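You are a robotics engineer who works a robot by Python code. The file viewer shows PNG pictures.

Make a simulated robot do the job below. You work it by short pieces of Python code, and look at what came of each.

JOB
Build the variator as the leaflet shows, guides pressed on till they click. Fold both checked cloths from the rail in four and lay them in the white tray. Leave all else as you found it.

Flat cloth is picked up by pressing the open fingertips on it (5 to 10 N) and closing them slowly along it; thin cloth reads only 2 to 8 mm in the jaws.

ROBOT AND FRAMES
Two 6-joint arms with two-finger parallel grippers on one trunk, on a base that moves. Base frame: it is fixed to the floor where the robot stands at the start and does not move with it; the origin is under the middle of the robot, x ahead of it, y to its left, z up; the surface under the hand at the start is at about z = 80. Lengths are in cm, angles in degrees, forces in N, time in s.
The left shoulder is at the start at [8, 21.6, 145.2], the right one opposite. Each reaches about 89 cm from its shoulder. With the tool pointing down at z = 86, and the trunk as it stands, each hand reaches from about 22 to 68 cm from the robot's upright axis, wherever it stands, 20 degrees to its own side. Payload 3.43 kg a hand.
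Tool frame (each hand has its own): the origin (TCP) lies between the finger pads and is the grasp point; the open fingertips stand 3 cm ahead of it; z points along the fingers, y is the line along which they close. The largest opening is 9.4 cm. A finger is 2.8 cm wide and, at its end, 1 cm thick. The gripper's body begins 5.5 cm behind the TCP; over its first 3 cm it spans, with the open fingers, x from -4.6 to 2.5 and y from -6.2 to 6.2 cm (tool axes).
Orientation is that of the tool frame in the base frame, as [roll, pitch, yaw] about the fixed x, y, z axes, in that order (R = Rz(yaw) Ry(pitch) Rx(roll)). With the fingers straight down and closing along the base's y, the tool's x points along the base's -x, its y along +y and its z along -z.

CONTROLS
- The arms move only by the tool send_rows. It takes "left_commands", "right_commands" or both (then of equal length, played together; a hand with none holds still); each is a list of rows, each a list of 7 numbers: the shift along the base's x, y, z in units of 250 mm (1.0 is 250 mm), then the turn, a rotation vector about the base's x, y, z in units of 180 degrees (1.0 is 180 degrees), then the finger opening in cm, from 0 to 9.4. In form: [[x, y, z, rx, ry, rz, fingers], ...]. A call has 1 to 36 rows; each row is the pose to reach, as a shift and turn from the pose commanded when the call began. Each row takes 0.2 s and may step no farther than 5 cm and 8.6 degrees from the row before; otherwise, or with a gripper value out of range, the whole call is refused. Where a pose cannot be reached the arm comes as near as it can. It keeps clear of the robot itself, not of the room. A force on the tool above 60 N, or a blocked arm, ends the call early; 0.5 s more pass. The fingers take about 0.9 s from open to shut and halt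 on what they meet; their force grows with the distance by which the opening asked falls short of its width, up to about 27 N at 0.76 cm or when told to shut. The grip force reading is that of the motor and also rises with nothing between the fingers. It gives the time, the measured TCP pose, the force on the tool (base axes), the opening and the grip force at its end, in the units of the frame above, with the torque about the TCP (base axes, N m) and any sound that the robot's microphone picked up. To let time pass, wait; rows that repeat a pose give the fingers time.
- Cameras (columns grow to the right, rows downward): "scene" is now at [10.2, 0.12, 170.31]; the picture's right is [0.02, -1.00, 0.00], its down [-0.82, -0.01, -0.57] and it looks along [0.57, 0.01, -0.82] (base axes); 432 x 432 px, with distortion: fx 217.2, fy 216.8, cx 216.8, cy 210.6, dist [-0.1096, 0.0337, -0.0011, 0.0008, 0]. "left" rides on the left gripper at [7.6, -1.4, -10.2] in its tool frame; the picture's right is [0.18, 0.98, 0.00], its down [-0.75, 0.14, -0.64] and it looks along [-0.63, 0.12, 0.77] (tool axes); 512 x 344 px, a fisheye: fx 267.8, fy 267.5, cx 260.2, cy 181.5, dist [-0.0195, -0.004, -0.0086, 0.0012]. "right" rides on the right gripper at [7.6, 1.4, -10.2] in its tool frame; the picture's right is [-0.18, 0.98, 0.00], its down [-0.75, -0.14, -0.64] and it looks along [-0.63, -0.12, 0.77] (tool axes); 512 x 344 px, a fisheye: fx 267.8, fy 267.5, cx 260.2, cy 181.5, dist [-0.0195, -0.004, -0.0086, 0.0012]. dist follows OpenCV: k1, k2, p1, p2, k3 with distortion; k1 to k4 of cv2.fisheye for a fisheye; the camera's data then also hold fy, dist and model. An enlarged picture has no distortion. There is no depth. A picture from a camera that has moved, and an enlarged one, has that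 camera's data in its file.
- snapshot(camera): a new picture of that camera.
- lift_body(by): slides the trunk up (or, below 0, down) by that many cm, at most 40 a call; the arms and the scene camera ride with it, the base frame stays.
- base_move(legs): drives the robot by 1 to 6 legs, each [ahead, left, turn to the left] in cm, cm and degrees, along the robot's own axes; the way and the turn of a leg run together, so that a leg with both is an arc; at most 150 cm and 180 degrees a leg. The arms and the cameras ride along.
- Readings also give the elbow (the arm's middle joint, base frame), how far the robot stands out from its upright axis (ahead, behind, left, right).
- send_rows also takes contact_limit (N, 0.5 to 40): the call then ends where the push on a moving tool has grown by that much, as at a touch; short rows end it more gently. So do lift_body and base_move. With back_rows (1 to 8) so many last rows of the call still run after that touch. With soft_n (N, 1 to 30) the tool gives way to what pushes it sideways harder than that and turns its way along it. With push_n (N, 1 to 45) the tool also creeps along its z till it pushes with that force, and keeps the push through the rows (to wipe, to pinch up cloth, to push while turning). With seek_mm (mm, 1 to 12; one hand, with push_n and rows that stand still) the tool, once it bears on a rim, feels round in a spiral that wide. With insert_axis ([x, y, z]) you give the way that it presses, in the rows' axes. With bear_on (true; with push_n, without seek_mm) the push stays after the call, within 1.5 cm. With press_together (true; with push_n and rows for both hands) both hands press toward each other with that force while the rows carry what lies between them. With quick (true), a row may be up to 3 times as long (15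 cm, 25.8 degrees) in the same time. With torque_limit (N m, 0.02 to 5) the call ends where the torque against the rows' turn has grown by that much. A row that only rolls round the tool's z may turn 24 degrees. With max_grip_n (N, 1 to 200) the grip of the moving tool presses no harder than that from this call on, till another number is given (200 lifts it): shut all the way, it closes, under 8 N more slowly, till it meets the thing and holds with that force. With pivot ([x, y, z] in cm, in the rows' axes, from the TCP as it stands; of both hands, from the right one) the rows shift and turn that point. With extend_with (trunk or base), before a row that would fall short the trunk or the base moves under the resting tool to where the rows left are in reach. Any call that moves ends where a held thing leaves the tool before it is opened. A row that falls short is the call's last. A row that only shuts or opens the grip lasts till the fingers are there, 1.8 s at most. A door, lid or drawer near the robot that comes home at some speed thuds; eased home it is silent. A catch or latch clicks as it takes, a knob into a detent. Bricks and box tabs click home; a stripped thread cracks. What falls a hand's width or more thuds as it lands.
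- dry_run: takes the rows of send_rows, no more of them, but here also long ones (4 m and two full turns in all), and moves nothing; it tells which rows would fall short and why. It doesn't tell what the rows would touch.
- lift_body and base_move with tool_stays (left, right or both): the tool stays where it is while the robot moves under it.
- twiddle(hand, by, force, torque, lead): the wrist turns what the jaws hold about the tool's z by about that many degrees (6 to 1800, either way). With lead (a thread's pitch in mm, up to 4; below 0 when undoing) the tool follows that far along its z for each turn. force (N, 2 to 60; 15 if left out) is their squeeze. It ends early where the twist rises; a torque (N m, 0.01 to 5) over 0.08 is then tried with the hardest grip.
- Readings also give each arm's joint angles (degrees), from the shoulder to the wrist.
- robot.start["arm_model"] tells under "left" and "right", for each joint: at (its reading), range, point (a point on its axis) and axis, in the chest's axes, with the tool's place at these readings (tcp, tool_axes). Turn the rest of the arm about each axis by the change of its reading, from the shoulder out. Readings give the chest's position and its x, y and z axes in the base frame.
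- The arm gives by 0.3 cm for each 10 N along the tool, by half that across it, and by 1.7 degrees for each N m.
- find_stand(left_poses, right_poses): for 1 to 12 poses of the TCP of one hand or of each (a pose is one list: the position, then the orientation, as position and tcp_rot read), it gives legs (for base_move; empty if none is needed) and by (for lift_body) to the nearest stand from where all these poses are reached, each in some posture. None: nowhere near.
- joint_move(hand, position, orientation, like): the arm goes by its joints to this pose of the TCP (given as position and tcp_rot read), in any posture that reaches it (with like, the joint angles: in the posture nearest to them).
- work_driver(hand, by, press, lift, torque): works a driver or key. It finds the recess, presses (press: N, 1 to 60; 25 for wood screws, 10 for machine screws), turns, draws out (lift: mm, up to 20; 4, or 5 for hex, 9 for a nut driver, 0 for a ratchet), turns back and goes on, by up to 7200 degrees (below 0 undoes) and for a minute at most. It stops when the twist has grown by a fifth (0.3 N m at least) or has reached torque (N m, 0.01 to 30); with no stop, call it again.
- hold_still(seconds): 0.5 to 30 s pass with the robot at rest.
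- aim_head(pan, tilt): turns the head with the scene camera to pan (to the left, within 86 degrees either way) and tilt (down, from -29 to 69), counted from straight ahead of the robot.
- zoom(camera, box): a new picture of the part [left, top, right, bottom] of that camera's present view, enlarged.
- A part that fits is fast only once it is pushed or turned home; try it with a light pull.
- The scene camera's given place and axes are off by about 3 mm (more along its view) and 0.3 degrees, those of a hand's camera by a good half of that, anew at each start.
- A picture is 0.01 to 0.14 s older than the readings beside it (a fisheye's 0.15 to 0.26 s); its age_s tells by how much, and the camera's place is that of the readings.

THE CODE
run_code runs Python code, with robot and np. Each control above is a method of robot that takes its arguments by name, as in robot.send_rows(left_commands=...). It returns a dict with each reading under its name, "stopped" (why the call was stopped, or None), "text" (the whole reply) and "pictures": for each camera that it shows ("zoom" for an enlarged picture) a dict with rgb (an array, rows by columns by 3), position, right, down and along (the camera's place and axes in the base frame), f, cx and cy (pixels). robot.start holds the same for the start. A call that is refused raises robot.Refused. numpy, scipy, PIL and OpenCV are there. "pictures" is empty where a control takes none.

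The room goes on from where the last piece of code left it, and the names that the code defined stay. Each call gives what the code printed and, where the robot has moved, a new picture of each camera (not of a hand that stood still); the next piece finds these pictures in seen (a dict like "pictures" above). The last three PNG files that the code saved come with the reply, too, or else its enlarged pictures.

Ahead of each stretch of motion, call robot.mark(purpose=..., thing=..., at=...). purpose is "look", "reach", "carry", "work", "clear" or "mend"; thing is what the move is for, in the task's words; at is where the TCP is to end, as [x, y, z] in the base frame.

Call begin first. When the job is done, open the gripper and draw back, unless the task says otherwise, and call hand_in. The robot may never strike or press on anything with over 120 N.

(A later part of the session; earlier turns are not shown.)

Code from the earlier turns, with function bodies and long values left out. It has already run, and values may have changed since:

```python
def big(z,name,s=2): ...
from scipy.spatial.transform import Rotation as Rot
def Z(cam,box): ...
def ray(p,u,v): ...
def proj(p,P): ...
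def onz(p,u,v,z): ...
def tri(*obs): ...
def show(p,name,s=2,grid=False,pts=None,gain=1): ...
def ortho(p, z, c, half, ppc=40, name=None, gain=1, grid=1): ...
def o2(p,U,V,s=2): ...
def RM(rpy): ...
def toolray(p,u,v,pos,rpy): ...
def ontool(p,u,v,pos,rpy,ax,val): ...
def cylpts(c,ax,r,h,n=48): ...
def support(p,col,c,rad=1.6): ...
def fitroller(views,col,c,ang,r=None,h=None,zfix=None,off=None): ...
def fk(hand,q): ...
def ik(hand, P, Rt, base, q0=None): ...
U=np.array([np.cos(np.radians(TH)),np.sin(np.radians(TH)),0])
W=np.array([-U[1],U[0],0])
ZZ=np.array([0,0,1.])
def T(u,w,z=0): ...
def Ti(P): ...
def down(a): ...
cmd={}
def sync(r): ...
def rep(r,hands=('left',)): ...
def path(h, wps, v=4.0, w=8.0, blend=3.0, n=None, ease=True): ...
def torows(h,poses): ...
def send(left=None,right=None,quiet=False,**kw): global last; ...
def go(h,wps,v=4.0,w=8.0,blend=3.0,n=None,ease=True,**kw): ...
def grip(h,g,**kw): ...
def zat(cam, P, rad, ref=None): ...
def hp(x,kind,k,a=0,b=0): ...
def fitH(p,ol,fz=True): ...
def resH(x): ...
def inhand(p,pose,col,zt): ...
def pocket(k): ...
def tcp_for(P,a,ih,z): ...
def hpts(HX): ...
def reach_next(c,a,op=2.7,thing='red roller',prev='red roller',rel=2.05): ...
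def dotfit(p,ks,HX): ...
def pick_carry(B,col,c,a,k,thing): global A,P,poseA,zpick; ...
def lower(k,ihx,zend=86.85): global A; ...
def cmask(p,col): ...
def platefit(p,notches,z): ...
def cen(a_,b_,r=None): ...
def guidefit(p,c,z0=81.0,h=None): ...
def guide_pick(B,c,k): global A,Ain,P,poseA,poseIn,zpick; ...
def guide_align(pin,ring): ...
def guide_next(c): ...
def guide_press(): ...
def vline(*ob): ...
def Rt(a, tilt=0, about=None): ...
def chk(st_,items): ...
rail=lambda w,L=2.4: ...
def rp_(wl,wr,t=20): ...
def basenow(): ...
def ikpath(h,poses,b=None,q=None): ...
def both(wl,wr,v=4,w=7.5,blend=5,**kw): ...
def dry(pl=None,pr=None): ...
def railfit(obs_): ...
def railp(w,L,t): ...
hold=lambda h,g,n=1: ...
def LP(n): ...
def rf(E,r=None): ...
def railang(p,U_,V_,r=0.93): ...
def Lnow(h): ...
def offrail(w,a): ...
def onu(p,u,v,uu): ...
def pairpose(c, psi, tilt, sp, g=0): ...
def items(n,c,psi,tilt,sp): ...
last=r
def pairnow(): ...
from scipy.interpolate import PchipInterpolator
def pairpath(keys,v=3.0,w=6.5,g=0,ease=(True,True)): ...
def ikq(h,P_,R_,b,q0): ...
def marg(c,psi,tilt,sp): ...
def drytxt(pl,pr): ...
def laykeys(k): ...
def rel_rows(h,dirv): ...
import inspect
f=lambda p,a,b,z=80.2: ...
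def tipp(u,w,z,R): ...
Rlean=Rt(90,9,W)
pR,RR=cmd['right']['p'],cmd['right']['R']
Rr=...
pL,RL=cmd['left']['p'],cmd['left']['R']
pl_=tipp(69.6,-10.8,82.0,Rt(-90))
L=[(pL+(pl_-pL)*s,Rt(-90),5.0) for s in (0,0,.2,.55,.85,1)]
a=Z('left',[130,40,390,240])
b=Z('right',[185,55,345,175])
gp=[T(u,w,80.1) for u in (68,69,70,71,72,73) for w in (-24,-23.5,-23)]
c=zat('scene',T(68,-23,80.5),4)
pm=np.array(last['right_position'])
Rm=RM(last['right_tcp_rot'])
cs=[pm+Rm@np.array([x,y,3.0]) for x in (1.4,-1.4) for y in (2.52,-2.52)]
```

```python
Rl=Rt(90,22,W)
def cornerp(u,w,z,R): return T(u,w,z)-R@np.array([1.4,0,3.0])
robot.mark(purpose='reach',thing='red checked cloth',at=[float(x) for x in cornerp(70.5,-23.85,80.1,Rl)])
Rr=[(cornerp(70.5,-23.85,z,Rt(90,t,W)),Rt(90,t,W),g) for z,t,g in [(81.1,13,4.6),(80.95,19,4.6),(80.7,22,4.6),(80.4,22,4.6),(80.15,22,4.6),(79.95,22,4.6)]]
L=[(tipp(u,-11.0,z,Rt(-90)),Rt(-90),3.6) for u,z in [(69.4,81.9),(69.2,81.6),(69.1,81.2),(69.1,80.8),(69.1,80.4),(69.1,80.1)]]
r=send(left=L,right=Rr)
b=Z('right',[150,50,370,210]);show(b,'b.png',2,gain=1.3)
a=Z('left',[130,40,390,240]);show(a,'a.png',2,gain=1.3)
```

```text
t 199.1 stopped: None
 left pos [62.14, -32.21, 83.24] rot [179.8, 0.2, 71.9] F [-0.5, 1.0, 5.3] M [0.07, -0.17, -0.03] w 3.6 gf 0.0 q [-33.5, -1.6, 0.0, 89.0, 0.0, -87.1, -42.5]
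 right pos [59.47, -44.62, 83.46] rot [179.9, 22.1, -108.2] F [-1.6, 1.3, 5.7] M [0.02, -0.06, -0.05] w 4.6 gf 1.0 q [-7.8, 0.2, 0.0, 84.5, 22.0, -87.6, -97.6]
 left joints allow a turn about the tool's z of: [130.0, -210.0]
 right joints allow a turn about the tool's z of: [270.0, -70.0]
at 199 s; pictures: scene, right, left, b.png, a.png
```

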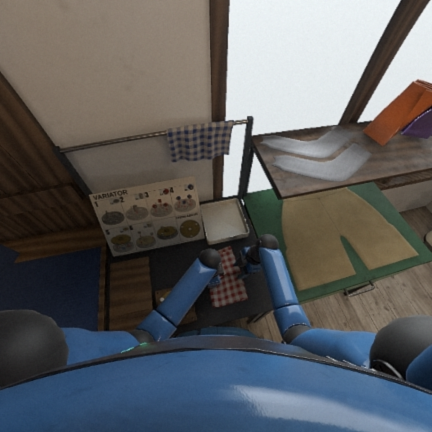

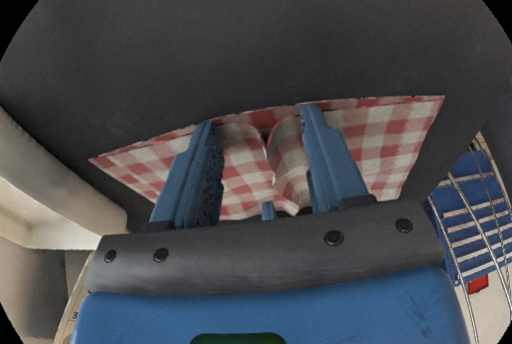

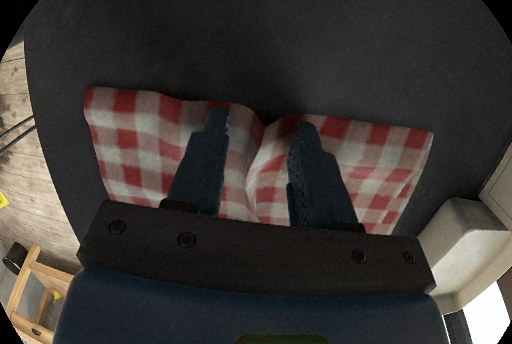

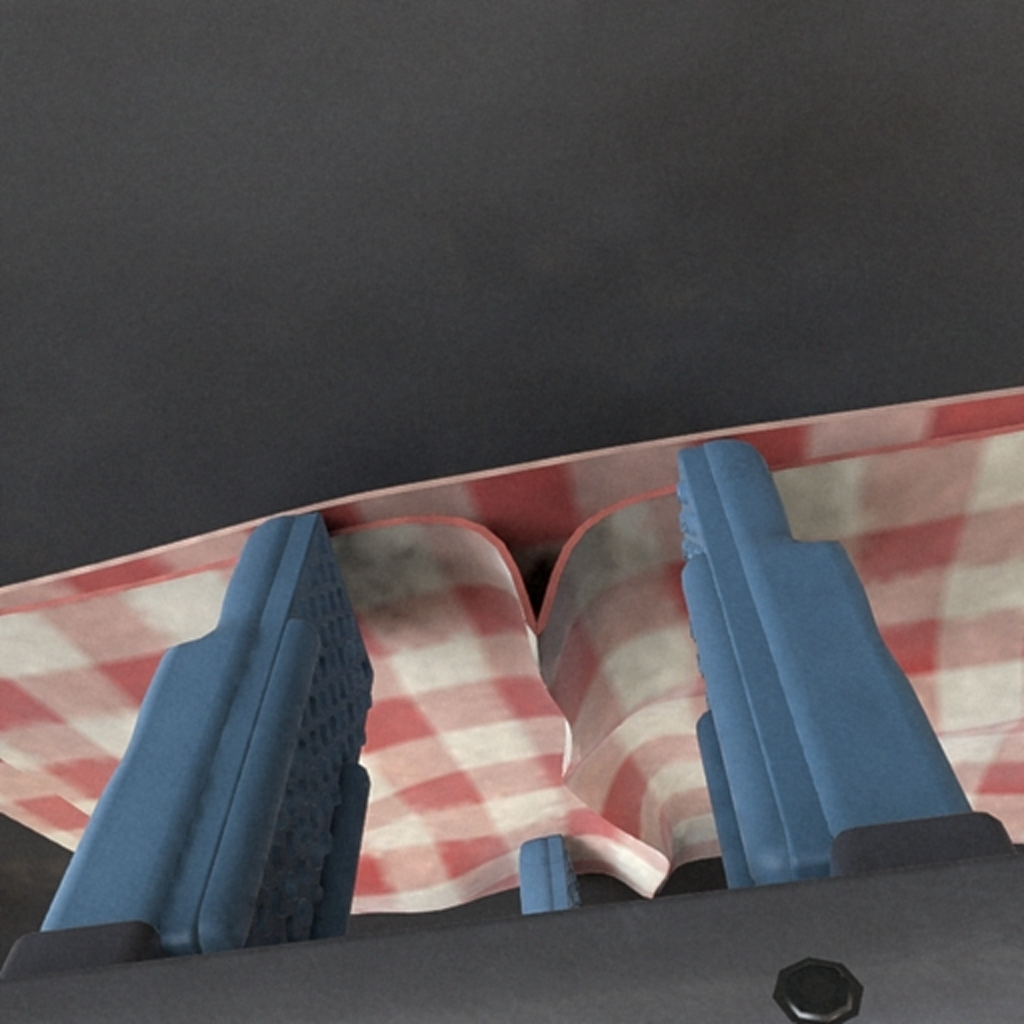

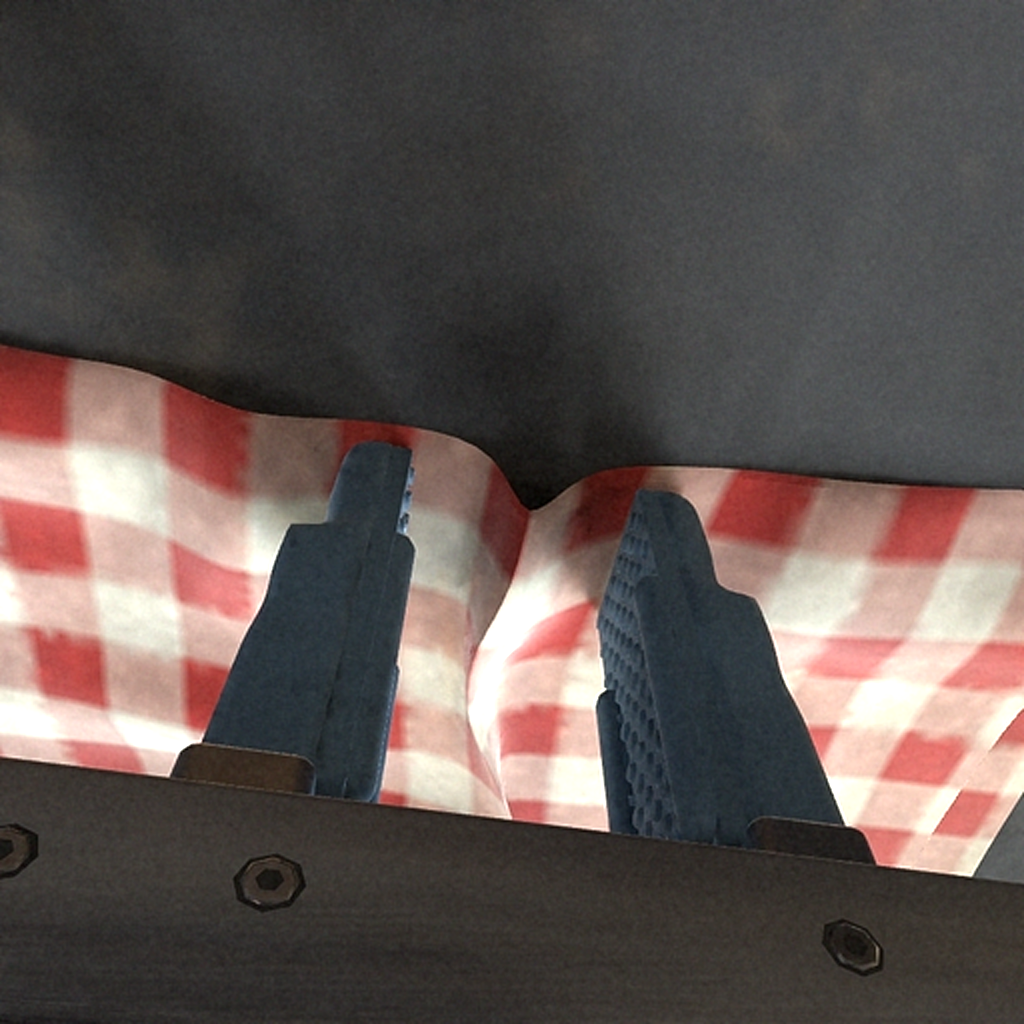

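```python
robot.mark(purpose='work',thing='red checked cloth',at=[float(x) for x in cmd['right']['p']])
gr=[4.1,3.6,3.1,2.6,2.1,1.6,1.1,0.5,0];gl=[3.6,3.2,2.8,2.4,2.0,1.6,1.1,0.5,0]
r=send(left=[(cmd['left']['p'],cmd['left']['R'],g) for g in gl],right=[(cmd['right']['p'],cmd['right']['R'],g) for g in gr],push_n=7)
b=Z('right',[200,75,320,175]);show(b,'b.png',2,gain=1.3)
a=Z('left',[130,40,390,240]);show(a,'a.png',2,gain=1.3)
c=zat('scene',T(68,-17,80),15);show(c,'c.png',2,gain=1.4)
```

```text
t 207.5 stopped: None
 left pos [62.2, -32.32, 83.33] rot [179.6, 0.4, 71.8] F [1.8, -0.5, 7.0] M [-0.06, -0.43, -0.05] w 0.74 gf 9.7 q [-33.5, -1.6, 0.0, 89.1, 0.0, -87.0, -42.5]
 right pos [59.36, -44.57, 83.43] rot [-180.0, 22.3, -108.2] F [-4.0, 2.6, 8.0] M [0.07, 0.07, -0.09] w 0.5 gf 5.7 q [-7.7, 0.1, 0.0, 84.6, 22.2, -87.5, -97.7]
 left joints allow a turn about the tool's z of: [130.0, -210.0]
 right joints allow a turn about the tool's z of: [270.0, -70.0]
at 208 s; pictures: scene, right, left, b.png, a.png, c.png
```

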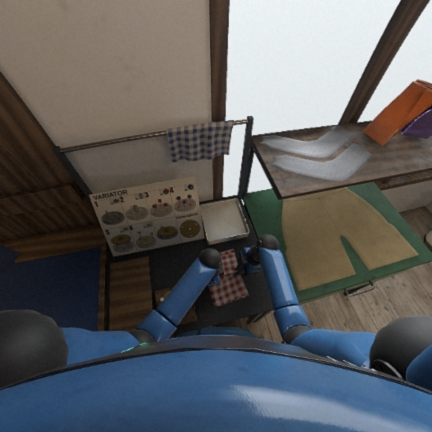

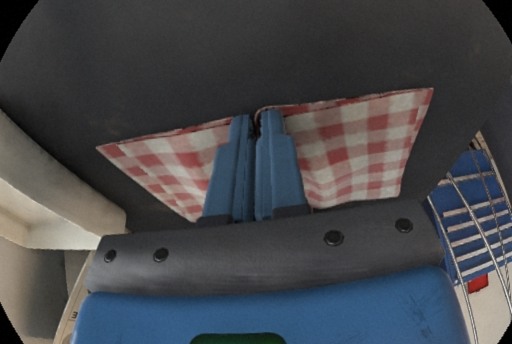

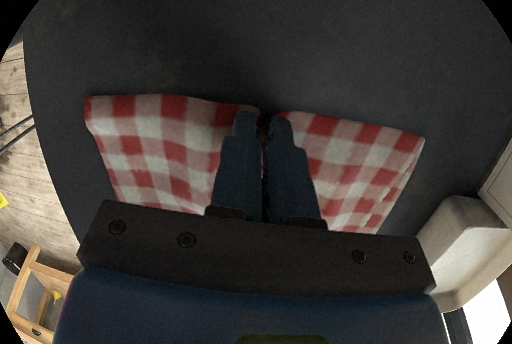

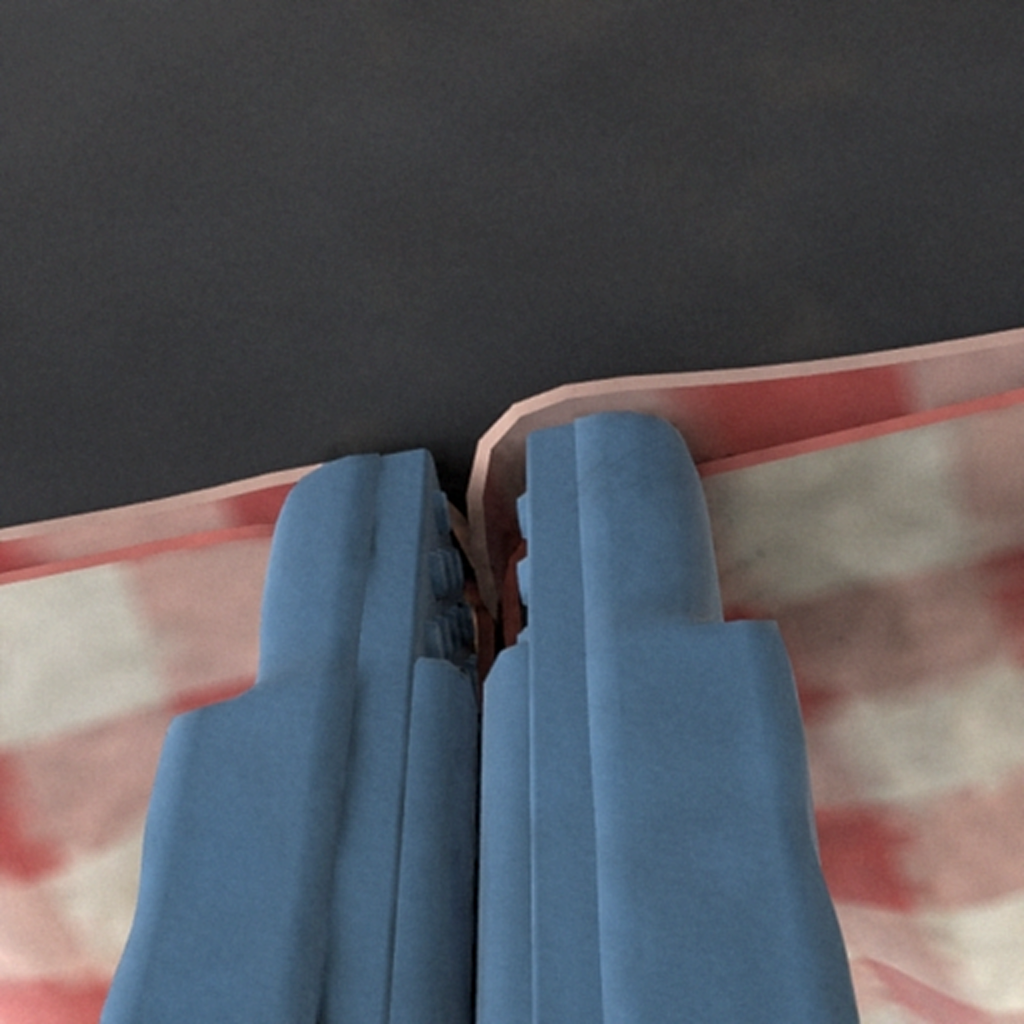

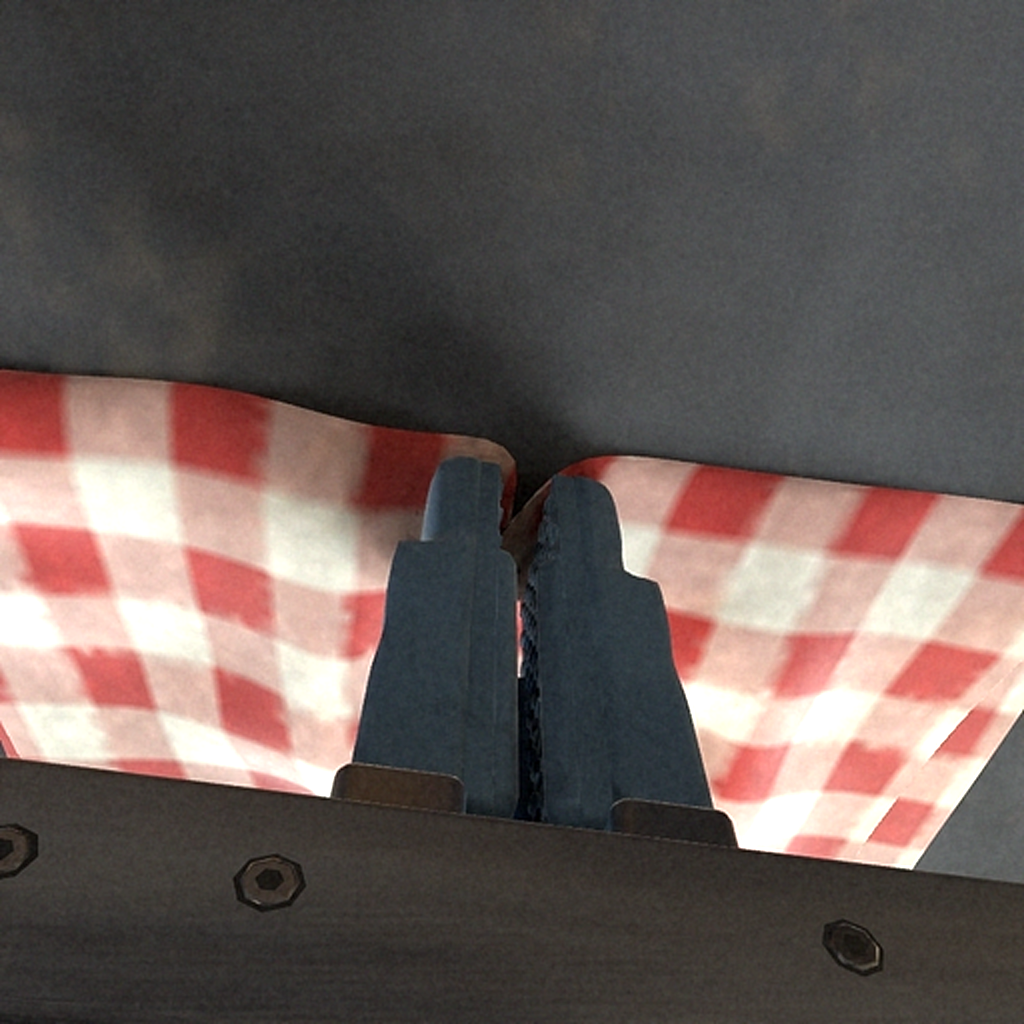

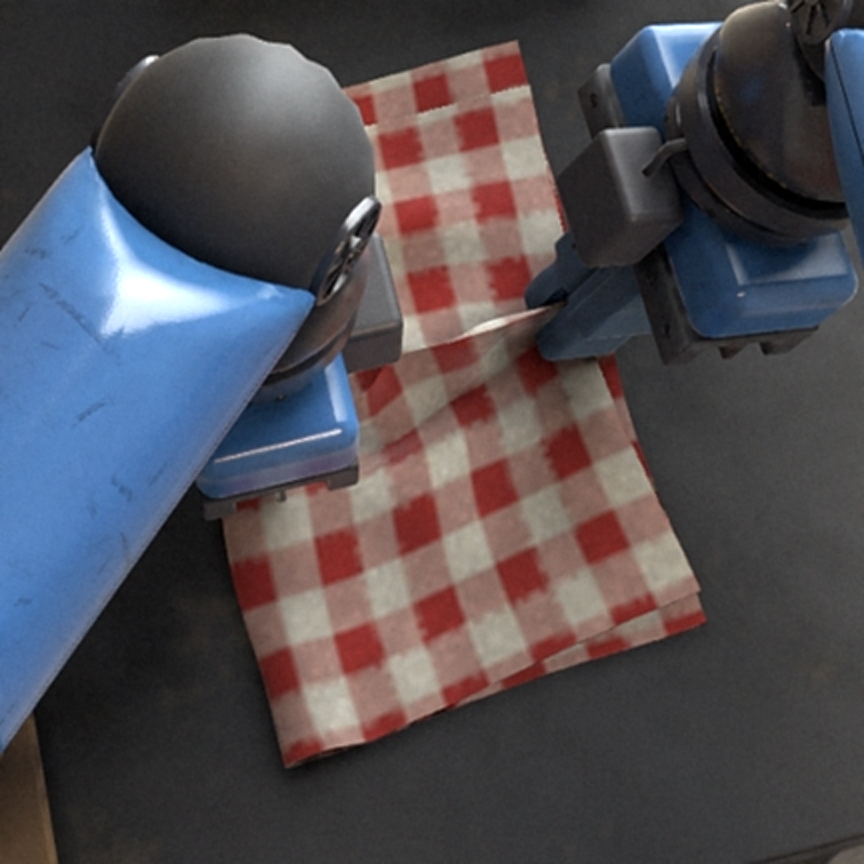

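```python
def tips(): return [cmd[h]['p']+cmd[h]['R'][:,2]*3 for h in ('left','right')]
print([Ti(t) for t in tips()])
def pose2(k,g=0):
    # k: u,w,z of the middle between the tips, tilt ahead, spacing, skew (left tip ahead of right), right hand's lean, right tip higher by
    u,w,z,t,sp,sk,le,dz=k
    Q=Rot.from_rotvec(np.cross(-ZZ,U)*np.radians(t)).as_matrix()
    RL=Q@Rt(-90);RR=Q@Rt(90,le,W)
    return (T(u+sk/2,w+sp/2,z)-RL[:,2]*3,RL,g),(T(u,w-sp/2,z)-U*sk/2-Q[:,2]*(-dz)-RR[:,2]*3,RR,g)
def path2(keys,v=3.0,w=6.0,g=0,ease=(True,True)):
    K=np.array(keys,float)
    def cost(a,b):
        return max(max(np.linalg.norm(x[0]-y[0])/v,np.degrees(Rot.from_matrix(x[1]@y[1].T).magnitude())/w) for x,y in zip(pose2(a),pose2(b)))
    s=np.r_[0,np.cumsum([cost(K[i],K[i+1]) for i in range(len(K)-1)])];F=PchipInterpolator(s,K)
    D=F(np.linspace(0,s[-1],120));c=np.r_[0,np.cumsum([cost(D[i],D[i+1]) for i in range(119)])]
    n=int(np.ceil(c[-1]+1.1*sum(ease)));wt=np.ones(n)
    if ease[0] and n>4: wt[:2]=[.3,.7]
    if ease[1] and n>4: wt[-2:]=[.6,.25]
    tt=np.cumsum(wt)/wt.sum()*c[-1];Q=np.stack([np.interp(tt,c,D[:,k]) for k in range(K.shape[1])],1)
    P2=[pose2(q,g) for q in Q];return [p[0] for p in P2],[p[1] for p in P2]
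tl,tr=[Ti(t) for t in tips()]
k0=np.r_[(tl[0]+tr[0])/2,(tl[1]+tr[1])/2,tl[2],0,tl[1]-tr[1],tl[0]-tr[0],22,tr[2]-tl[2]];print(k0)
print(pose2(k0)[0][0]-cmd['left']['p'],pose2(k0)[1][0]-cmd['right']['p'])
sp0,dz0=k0[4],k0[7]
k1=np.r_[k0[0],k0[1],86,0,sp0,-0.9,22,dz0];k2=np.r_[71,-17.2,92,2,sp0+.2,0,22,dz0];k3=np.r_[76,-18.3,96.5,10,sp0+.2,0,22,dz0]
kA=np.r_[90,-22.2,97.5,27,sp0+.2,0,22,dz0];kB=np.r_[101,-22.6,93,35,sp0+.2,0,22,dz0];kC=np.r_[92.3,-22.6,81.6,40,sp0+.2,0,22,dz0]
pl_,pr_=path2([k0,k1,k2,k3,kA,kB,kC],v=4,w=8);print(len(pl_));print(drytxt(pl_,pr_))
```

```text
[array([ 69.22, -11.18,  80.33]), array([ 70.35, -22.54,  80.65])]
[ 69.79 -16.86  80.33   0.    11.36  -1.13  22.     0.32]
[ 0.01 -0.03  0.  ] [0.   0.01 0.01]
18
every row is in reach
at 208 s; pictures: scene
```

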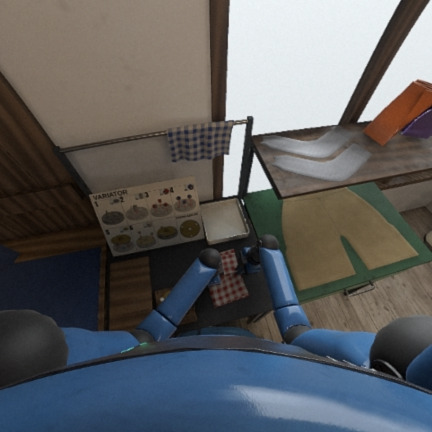

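```python
robot.mark(purpose='work',thing='red checked cloth',at=[float(x) for x in pose2(k3)[0][0]])
pl_,pr_=path2([k0,k1,k2,k3],v=1.8,w=5);print(len(pl_))
r=send(left=pl_,right=pr_);sync(r)
print([Ti(t) for t in tips()])
b=robot.snapshot(camera='right')['pictures']['right'];show(b,'b.png',2,gain=1.2)
a=robot.snapshot(camera='left')['pictures']['left'];show(a,'a.png',2,gain=1.2)
c=zat('scene',T(76,-18,90),15);show(c,'c.png',2,gain=1.4)
```

```text
13
t 210.6 stopped: None
 left pos [67.66, -35.41, 99.16] rot [170.5, -0.5, 71.7] F [-0.2, 0.0, 0.0] M [0.17, -0.06, -0.11] w 0.22 gf 27.2 q [-31.9, 5.1, 0.0, 109.7, -7.5, -108.3, -47.1]
 right pos [63.84, -47.64, 99.25] rot [-169.2, 21.6, -104.4] F [-1.1, 2.6, -0.1] M [-0.3, -0.14, -0.13] w 0.4 gf 2.6 q [-5.9, 4.0, 0.0, 108.4, 23.9, -104.3, -92.2]
 left joints allow a turn about the tool's z of: [120.0, -220.0]
 right joints allow a turn about the tool's z of: [260.0, -80.0]
[array([ 75.85, -12.35,  96.2 ]), array([ 76.06, -24.06,  96.51])]
at 211 s; pictures: scene, right, left, b.png, a.png, c.png
```

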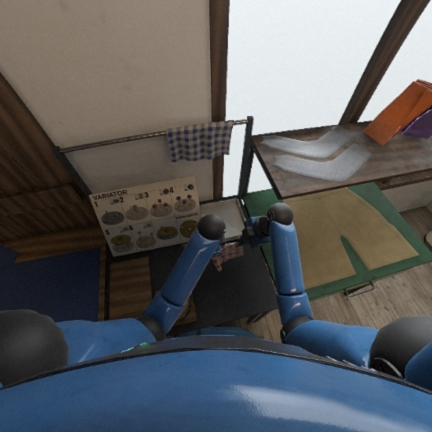

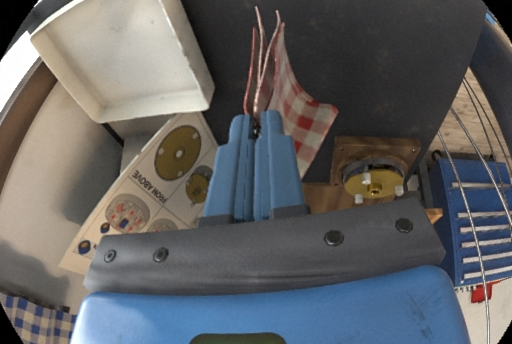

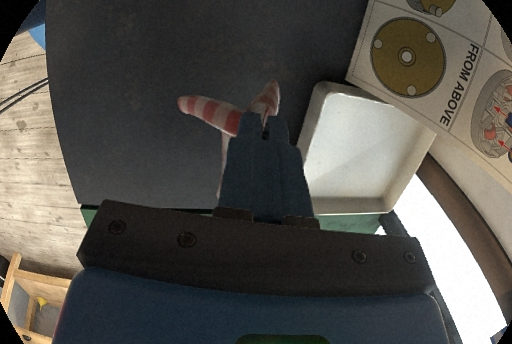

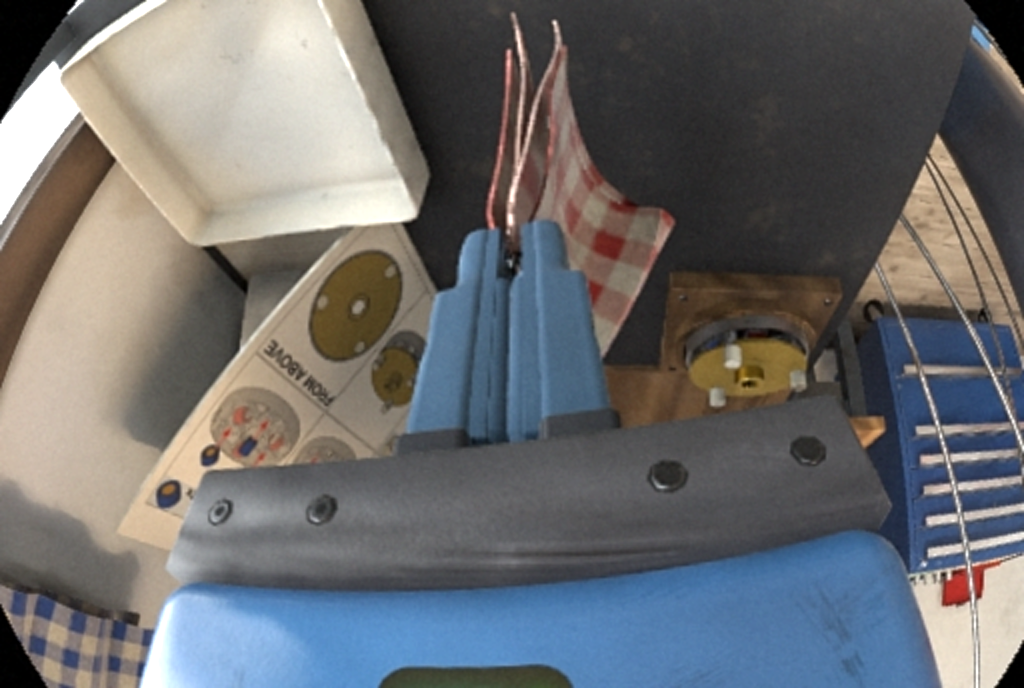

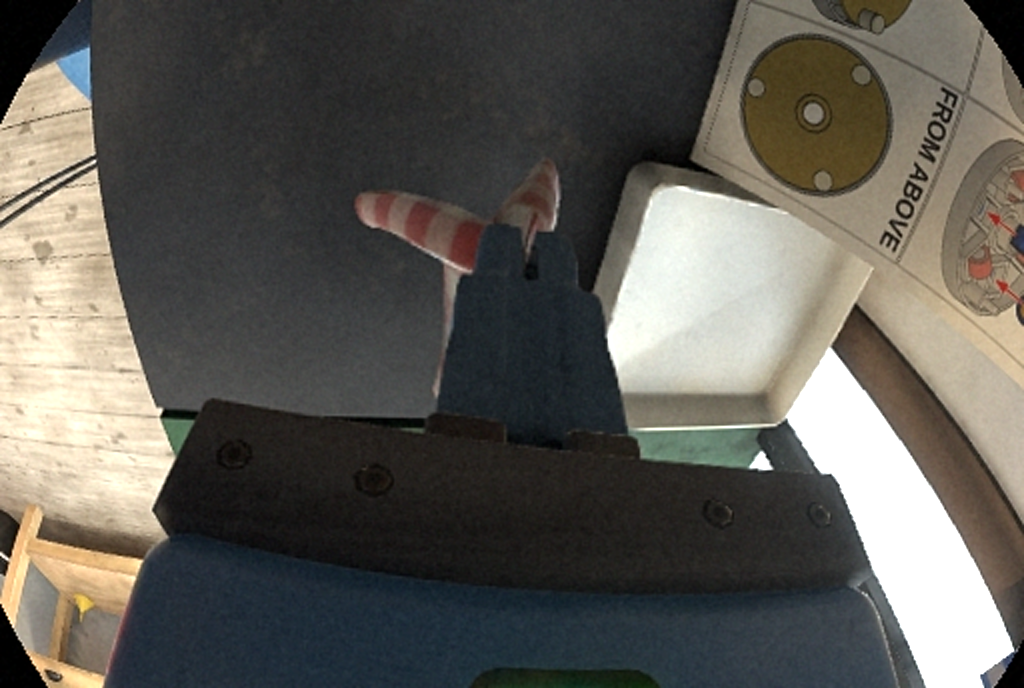

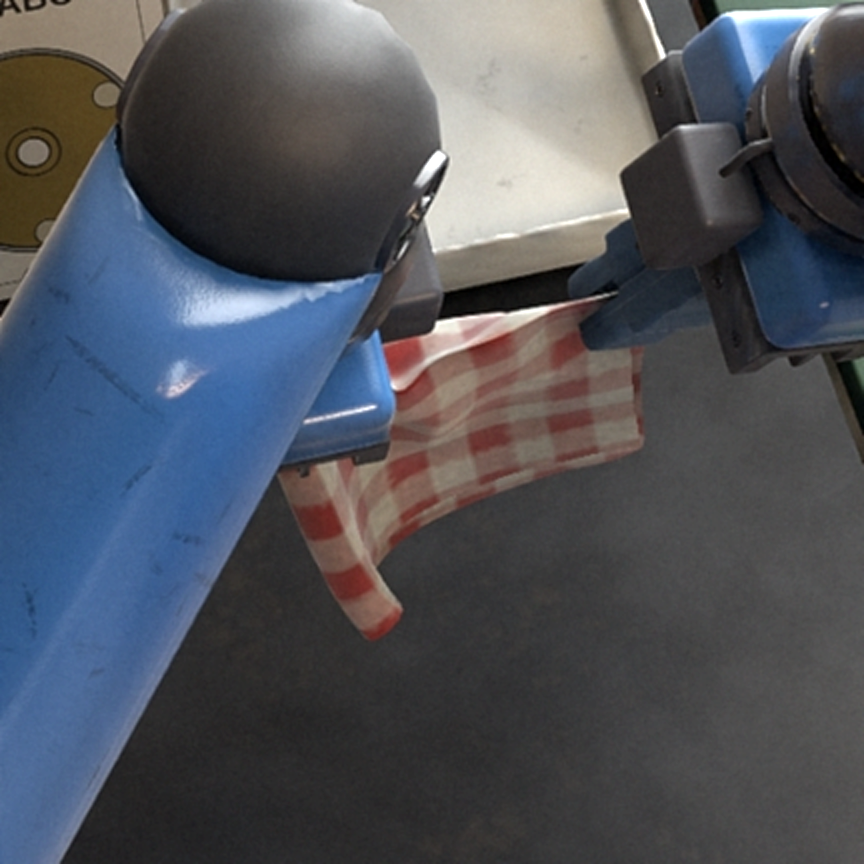

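```python
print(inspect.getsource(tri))
print(robot.snapshot(camera='right')['text'])
z1=Z('right',[190,0,370,180]);show(z1,'b.png',2,gain=1.3)
z2=Z('left',[160,50,320,210]);show(z2,'a.png',2,gain=1.6)
z3=zat('scene',T(75,-18,92),9);show(z3,'c.png',2,gain=1.5)
print(tri([o2(a,360,207),o2(b,672,215),o2(c,385,632)]))
```

```text
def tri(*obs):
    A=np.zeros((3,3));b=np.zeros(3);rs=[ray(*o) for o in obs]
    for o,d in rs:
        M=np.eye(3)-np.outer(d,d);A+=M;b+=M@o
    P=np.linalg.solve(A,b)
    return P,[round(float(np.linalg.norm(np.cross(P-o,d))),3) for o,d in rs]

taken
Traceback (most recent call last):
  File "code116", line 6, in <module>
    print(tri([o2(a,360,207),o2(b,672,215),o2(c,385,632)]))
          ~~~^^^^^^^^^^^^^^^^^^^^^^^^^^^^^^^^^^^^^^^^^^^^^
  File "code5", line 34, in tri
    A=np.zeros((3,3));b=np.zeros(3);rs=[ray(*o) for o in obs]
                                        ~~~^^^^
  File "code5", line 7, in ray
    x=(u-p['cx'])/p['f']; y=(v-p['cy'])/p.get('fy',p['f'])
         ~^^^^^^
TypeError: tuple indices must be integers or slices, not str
at 211 s; pictures: b.png, a.png, c.png
```

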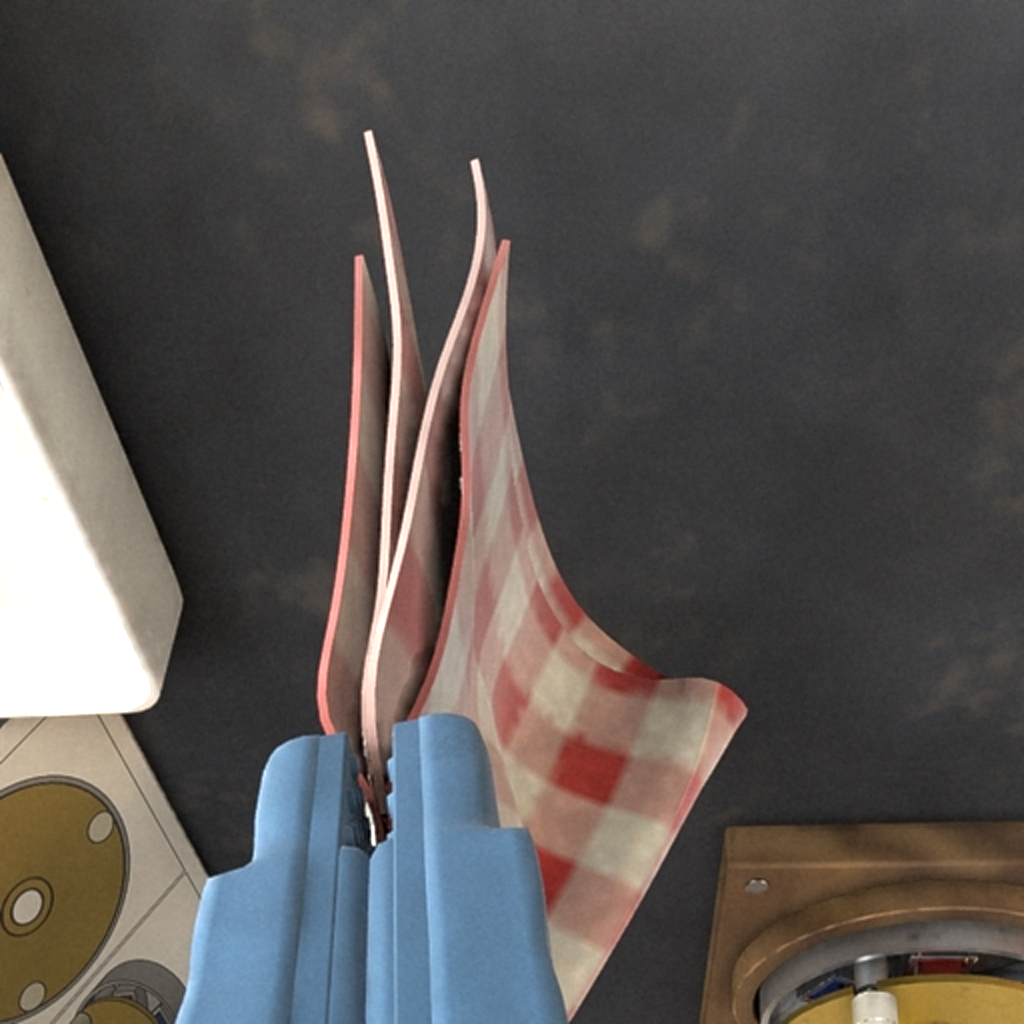

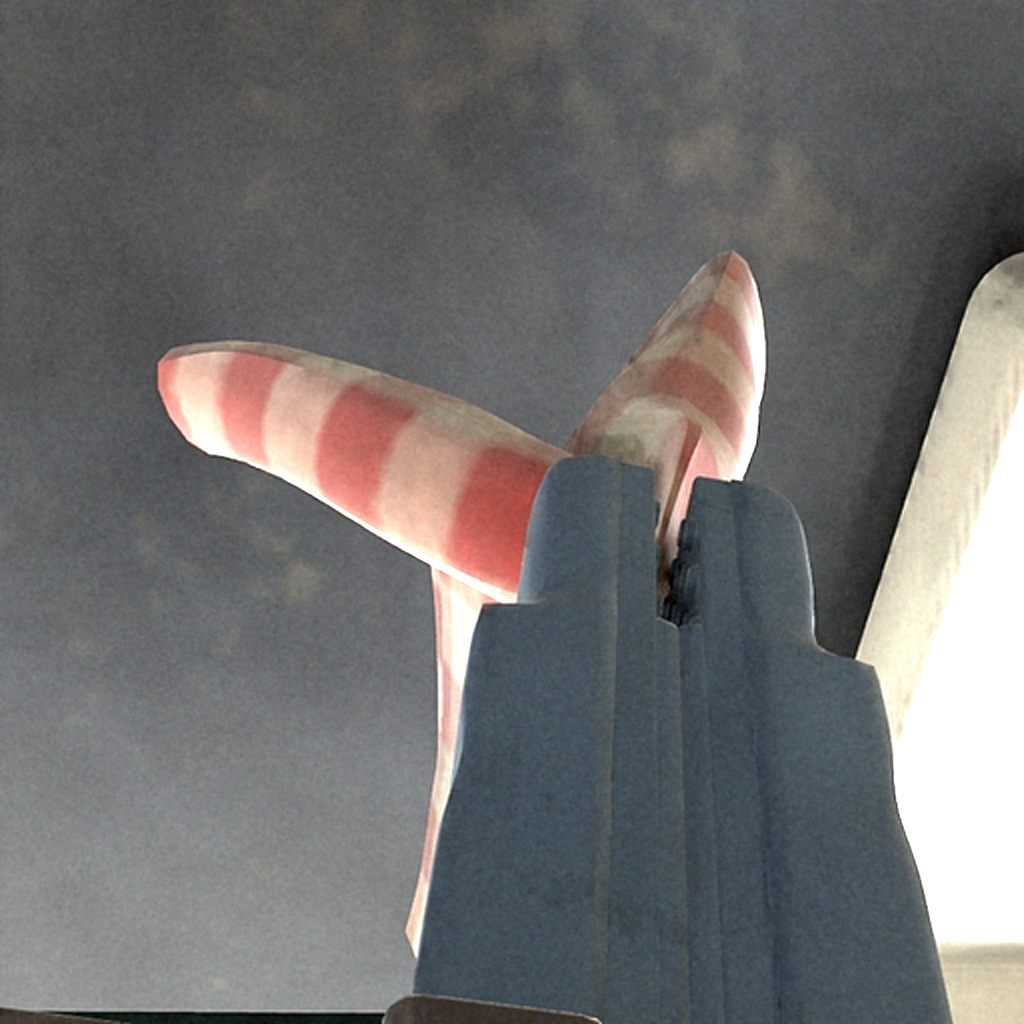

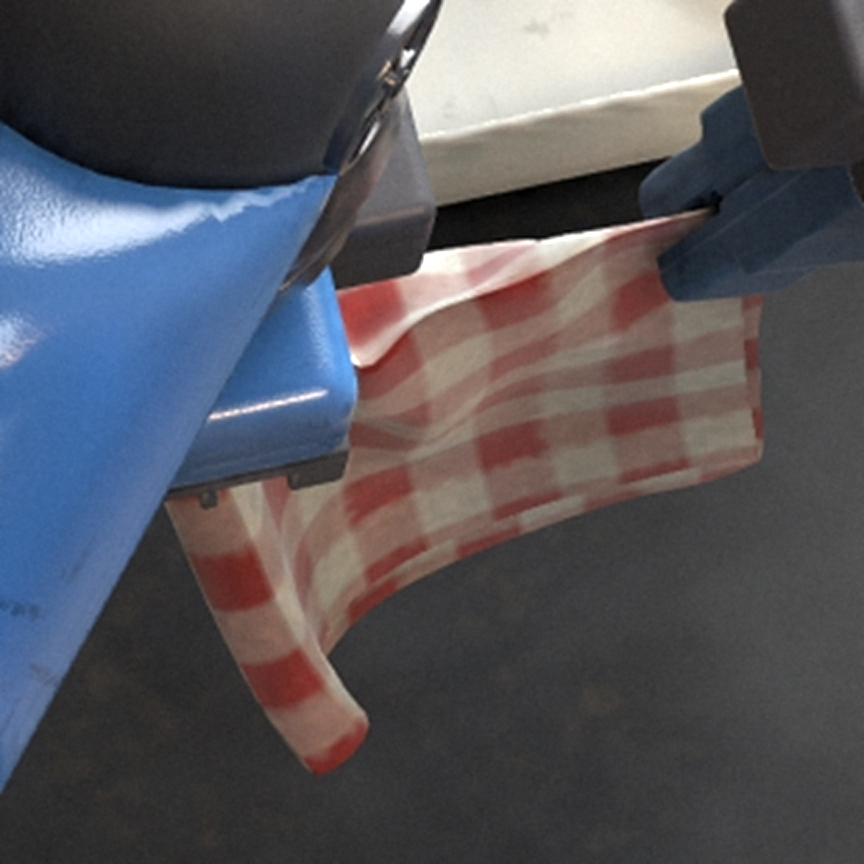

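```python
def tt(*o):
    P,e=tri(*o);return np.round(Ti(P),2),e
print('flare',tt(o2(z2,160,375),o2(z1,745,712),o2(z3,340,760)))
print('near inner free corner',tt(o2(z1,476,160),o2(z3,760,458)),tt(o2(z1,476,160),o2(z2,412,950)))
o_,d_=ray(*o2(z2,732,253));print([np.round(Ti(o_+d_*s),1) for s in (20,22,24,26)])
o_,d_=ray(*o2(z1,368,130));print([np.round(Ti(o_+d_*s),1) for s in (20,22,24,26)])
print(Ti(z2['position']),Ti(z1['position']))
```

```text
flare (array([ 70.38, -14.95,  86.31]), [0.149, 0.029, 0.136])
near inner free corner (array([ 75.57, -26.12,  84.73]), [0.066, 0.066]) (array([ 75.19, -26.89,  86.25]), [0.128, 0.128])
[array([ 77.5, -10.6,  90.6]), array([ 78. , -11.1,  88.8]), array([ 78.5, -11.7,  86.9]), array([ 79. , -12.3,  85.1])]
[array([ 76.6, -28.1,  87.6]), array([ 76.9, -27.3,  85.8]), array([ 77.3, -26.4,  84. ]), array([ 77.7, -25.6,  82.2])]
[ 72.23  -4.84 109.04] [ 72.98 -36.1  105.52]
at 211 s; pictures: none, as the robot has not moved
```

```python
def now2(t,le):
    tl,tr=[Ti(x) for x in tips()];dz=(tr[2]-tl[2])/np.cos(np.radians(t))
    return np.r_[(tl[0]+tr[0]+dz*np.sin(np.radians(t)))/2,(tl[1]+tr[1])/2,tl[2],t,tl[1]-tr[1],tl[0]-tr[0]-dz*np.sin(np.radians(t)),le,dz]
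k3=now2(10,22);print(k3,pose2(k3)[0][0]-cmd['left']['p'],pose2(k3)[1][0]-cmd['right']['p'])
sp1=k3[4]
kA=np.r_[89,-21.3,97.5,28,sp1,0,22,dz0];kB=np.r_[100.3,-22.0,94.2,40,sp1,0,22,dz0]
robot.mark(purpose='carry',thing='red checked cloth',at=[float(x) for x in pose2(np.r_[92.3,-22,81.6,40,sp1,0,22,dz0])[0][0]])
pl_,pr_=path2([k3,kA,kB],v=2.5,w=5);print(len(pl_),drytxt(pl_,pr_))
r=send(left=pl_,right=pr_)
z1=Z('right',[130,0,410,240]);show(z1,'b.png',2,gain=1.1)
z2=Z('left',[110,0,390,240]);show(z2,'a.png',2,gain=1.3)
z3=zat('scene',T(98,-22,88),13);show(z3,'c.png',2,gain=1.3)
```

```text
[ 75.98 -18.21  96.2   10.    11.72  -0.26  22.     0.31] [-0.02  0.03 -0.  ] [ 0. -0. -0.]
12 every row is in reach
t 212.9 stopped: stopped in row 6 (right hand): the arm was blocked (hand on something outside); the commanded pose is now the measured one
 left pos [73.77, -39.57, 100.19] rot [159.4, 0.2, 71.8] F [-1.2, -0.5, 0.5] M [0.33, -0.1, -0.06] w 0.22 gf 26.2 q [-30.4, 10.6, 0.0, 102.5, -14.2, -97.8, -49.5]
 right pos [69.48, -51.6, 100.2] rot [-157.9, 20.5, -100.1] F [-0.2, 2.1, 0.7] M [-0.18, 0.02, -0.03] w 0.4 gf 3.4 q [-3.6, 9.4, 0.0, 101.6, 25.3, -94.2, -98.7]
 left joints allow a turn about the tool's z of: [120.0, -220.0]
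 right joints allow a turn about the tool's z of: [270.0, -70.0]
 the right wrist leant on something, up to 53 N
 hardest press of base, trunk or arm so far: 50 N
 stops so far: 1
 stopped in row 6 (right hand): the arm was blocked (hand on something outside); the commanded pose is now the measured one
at 215 s; hardest press of base, trunk or arm so far: 50 N; pictures: scene, right, left, b.png, a.png, c.png
```

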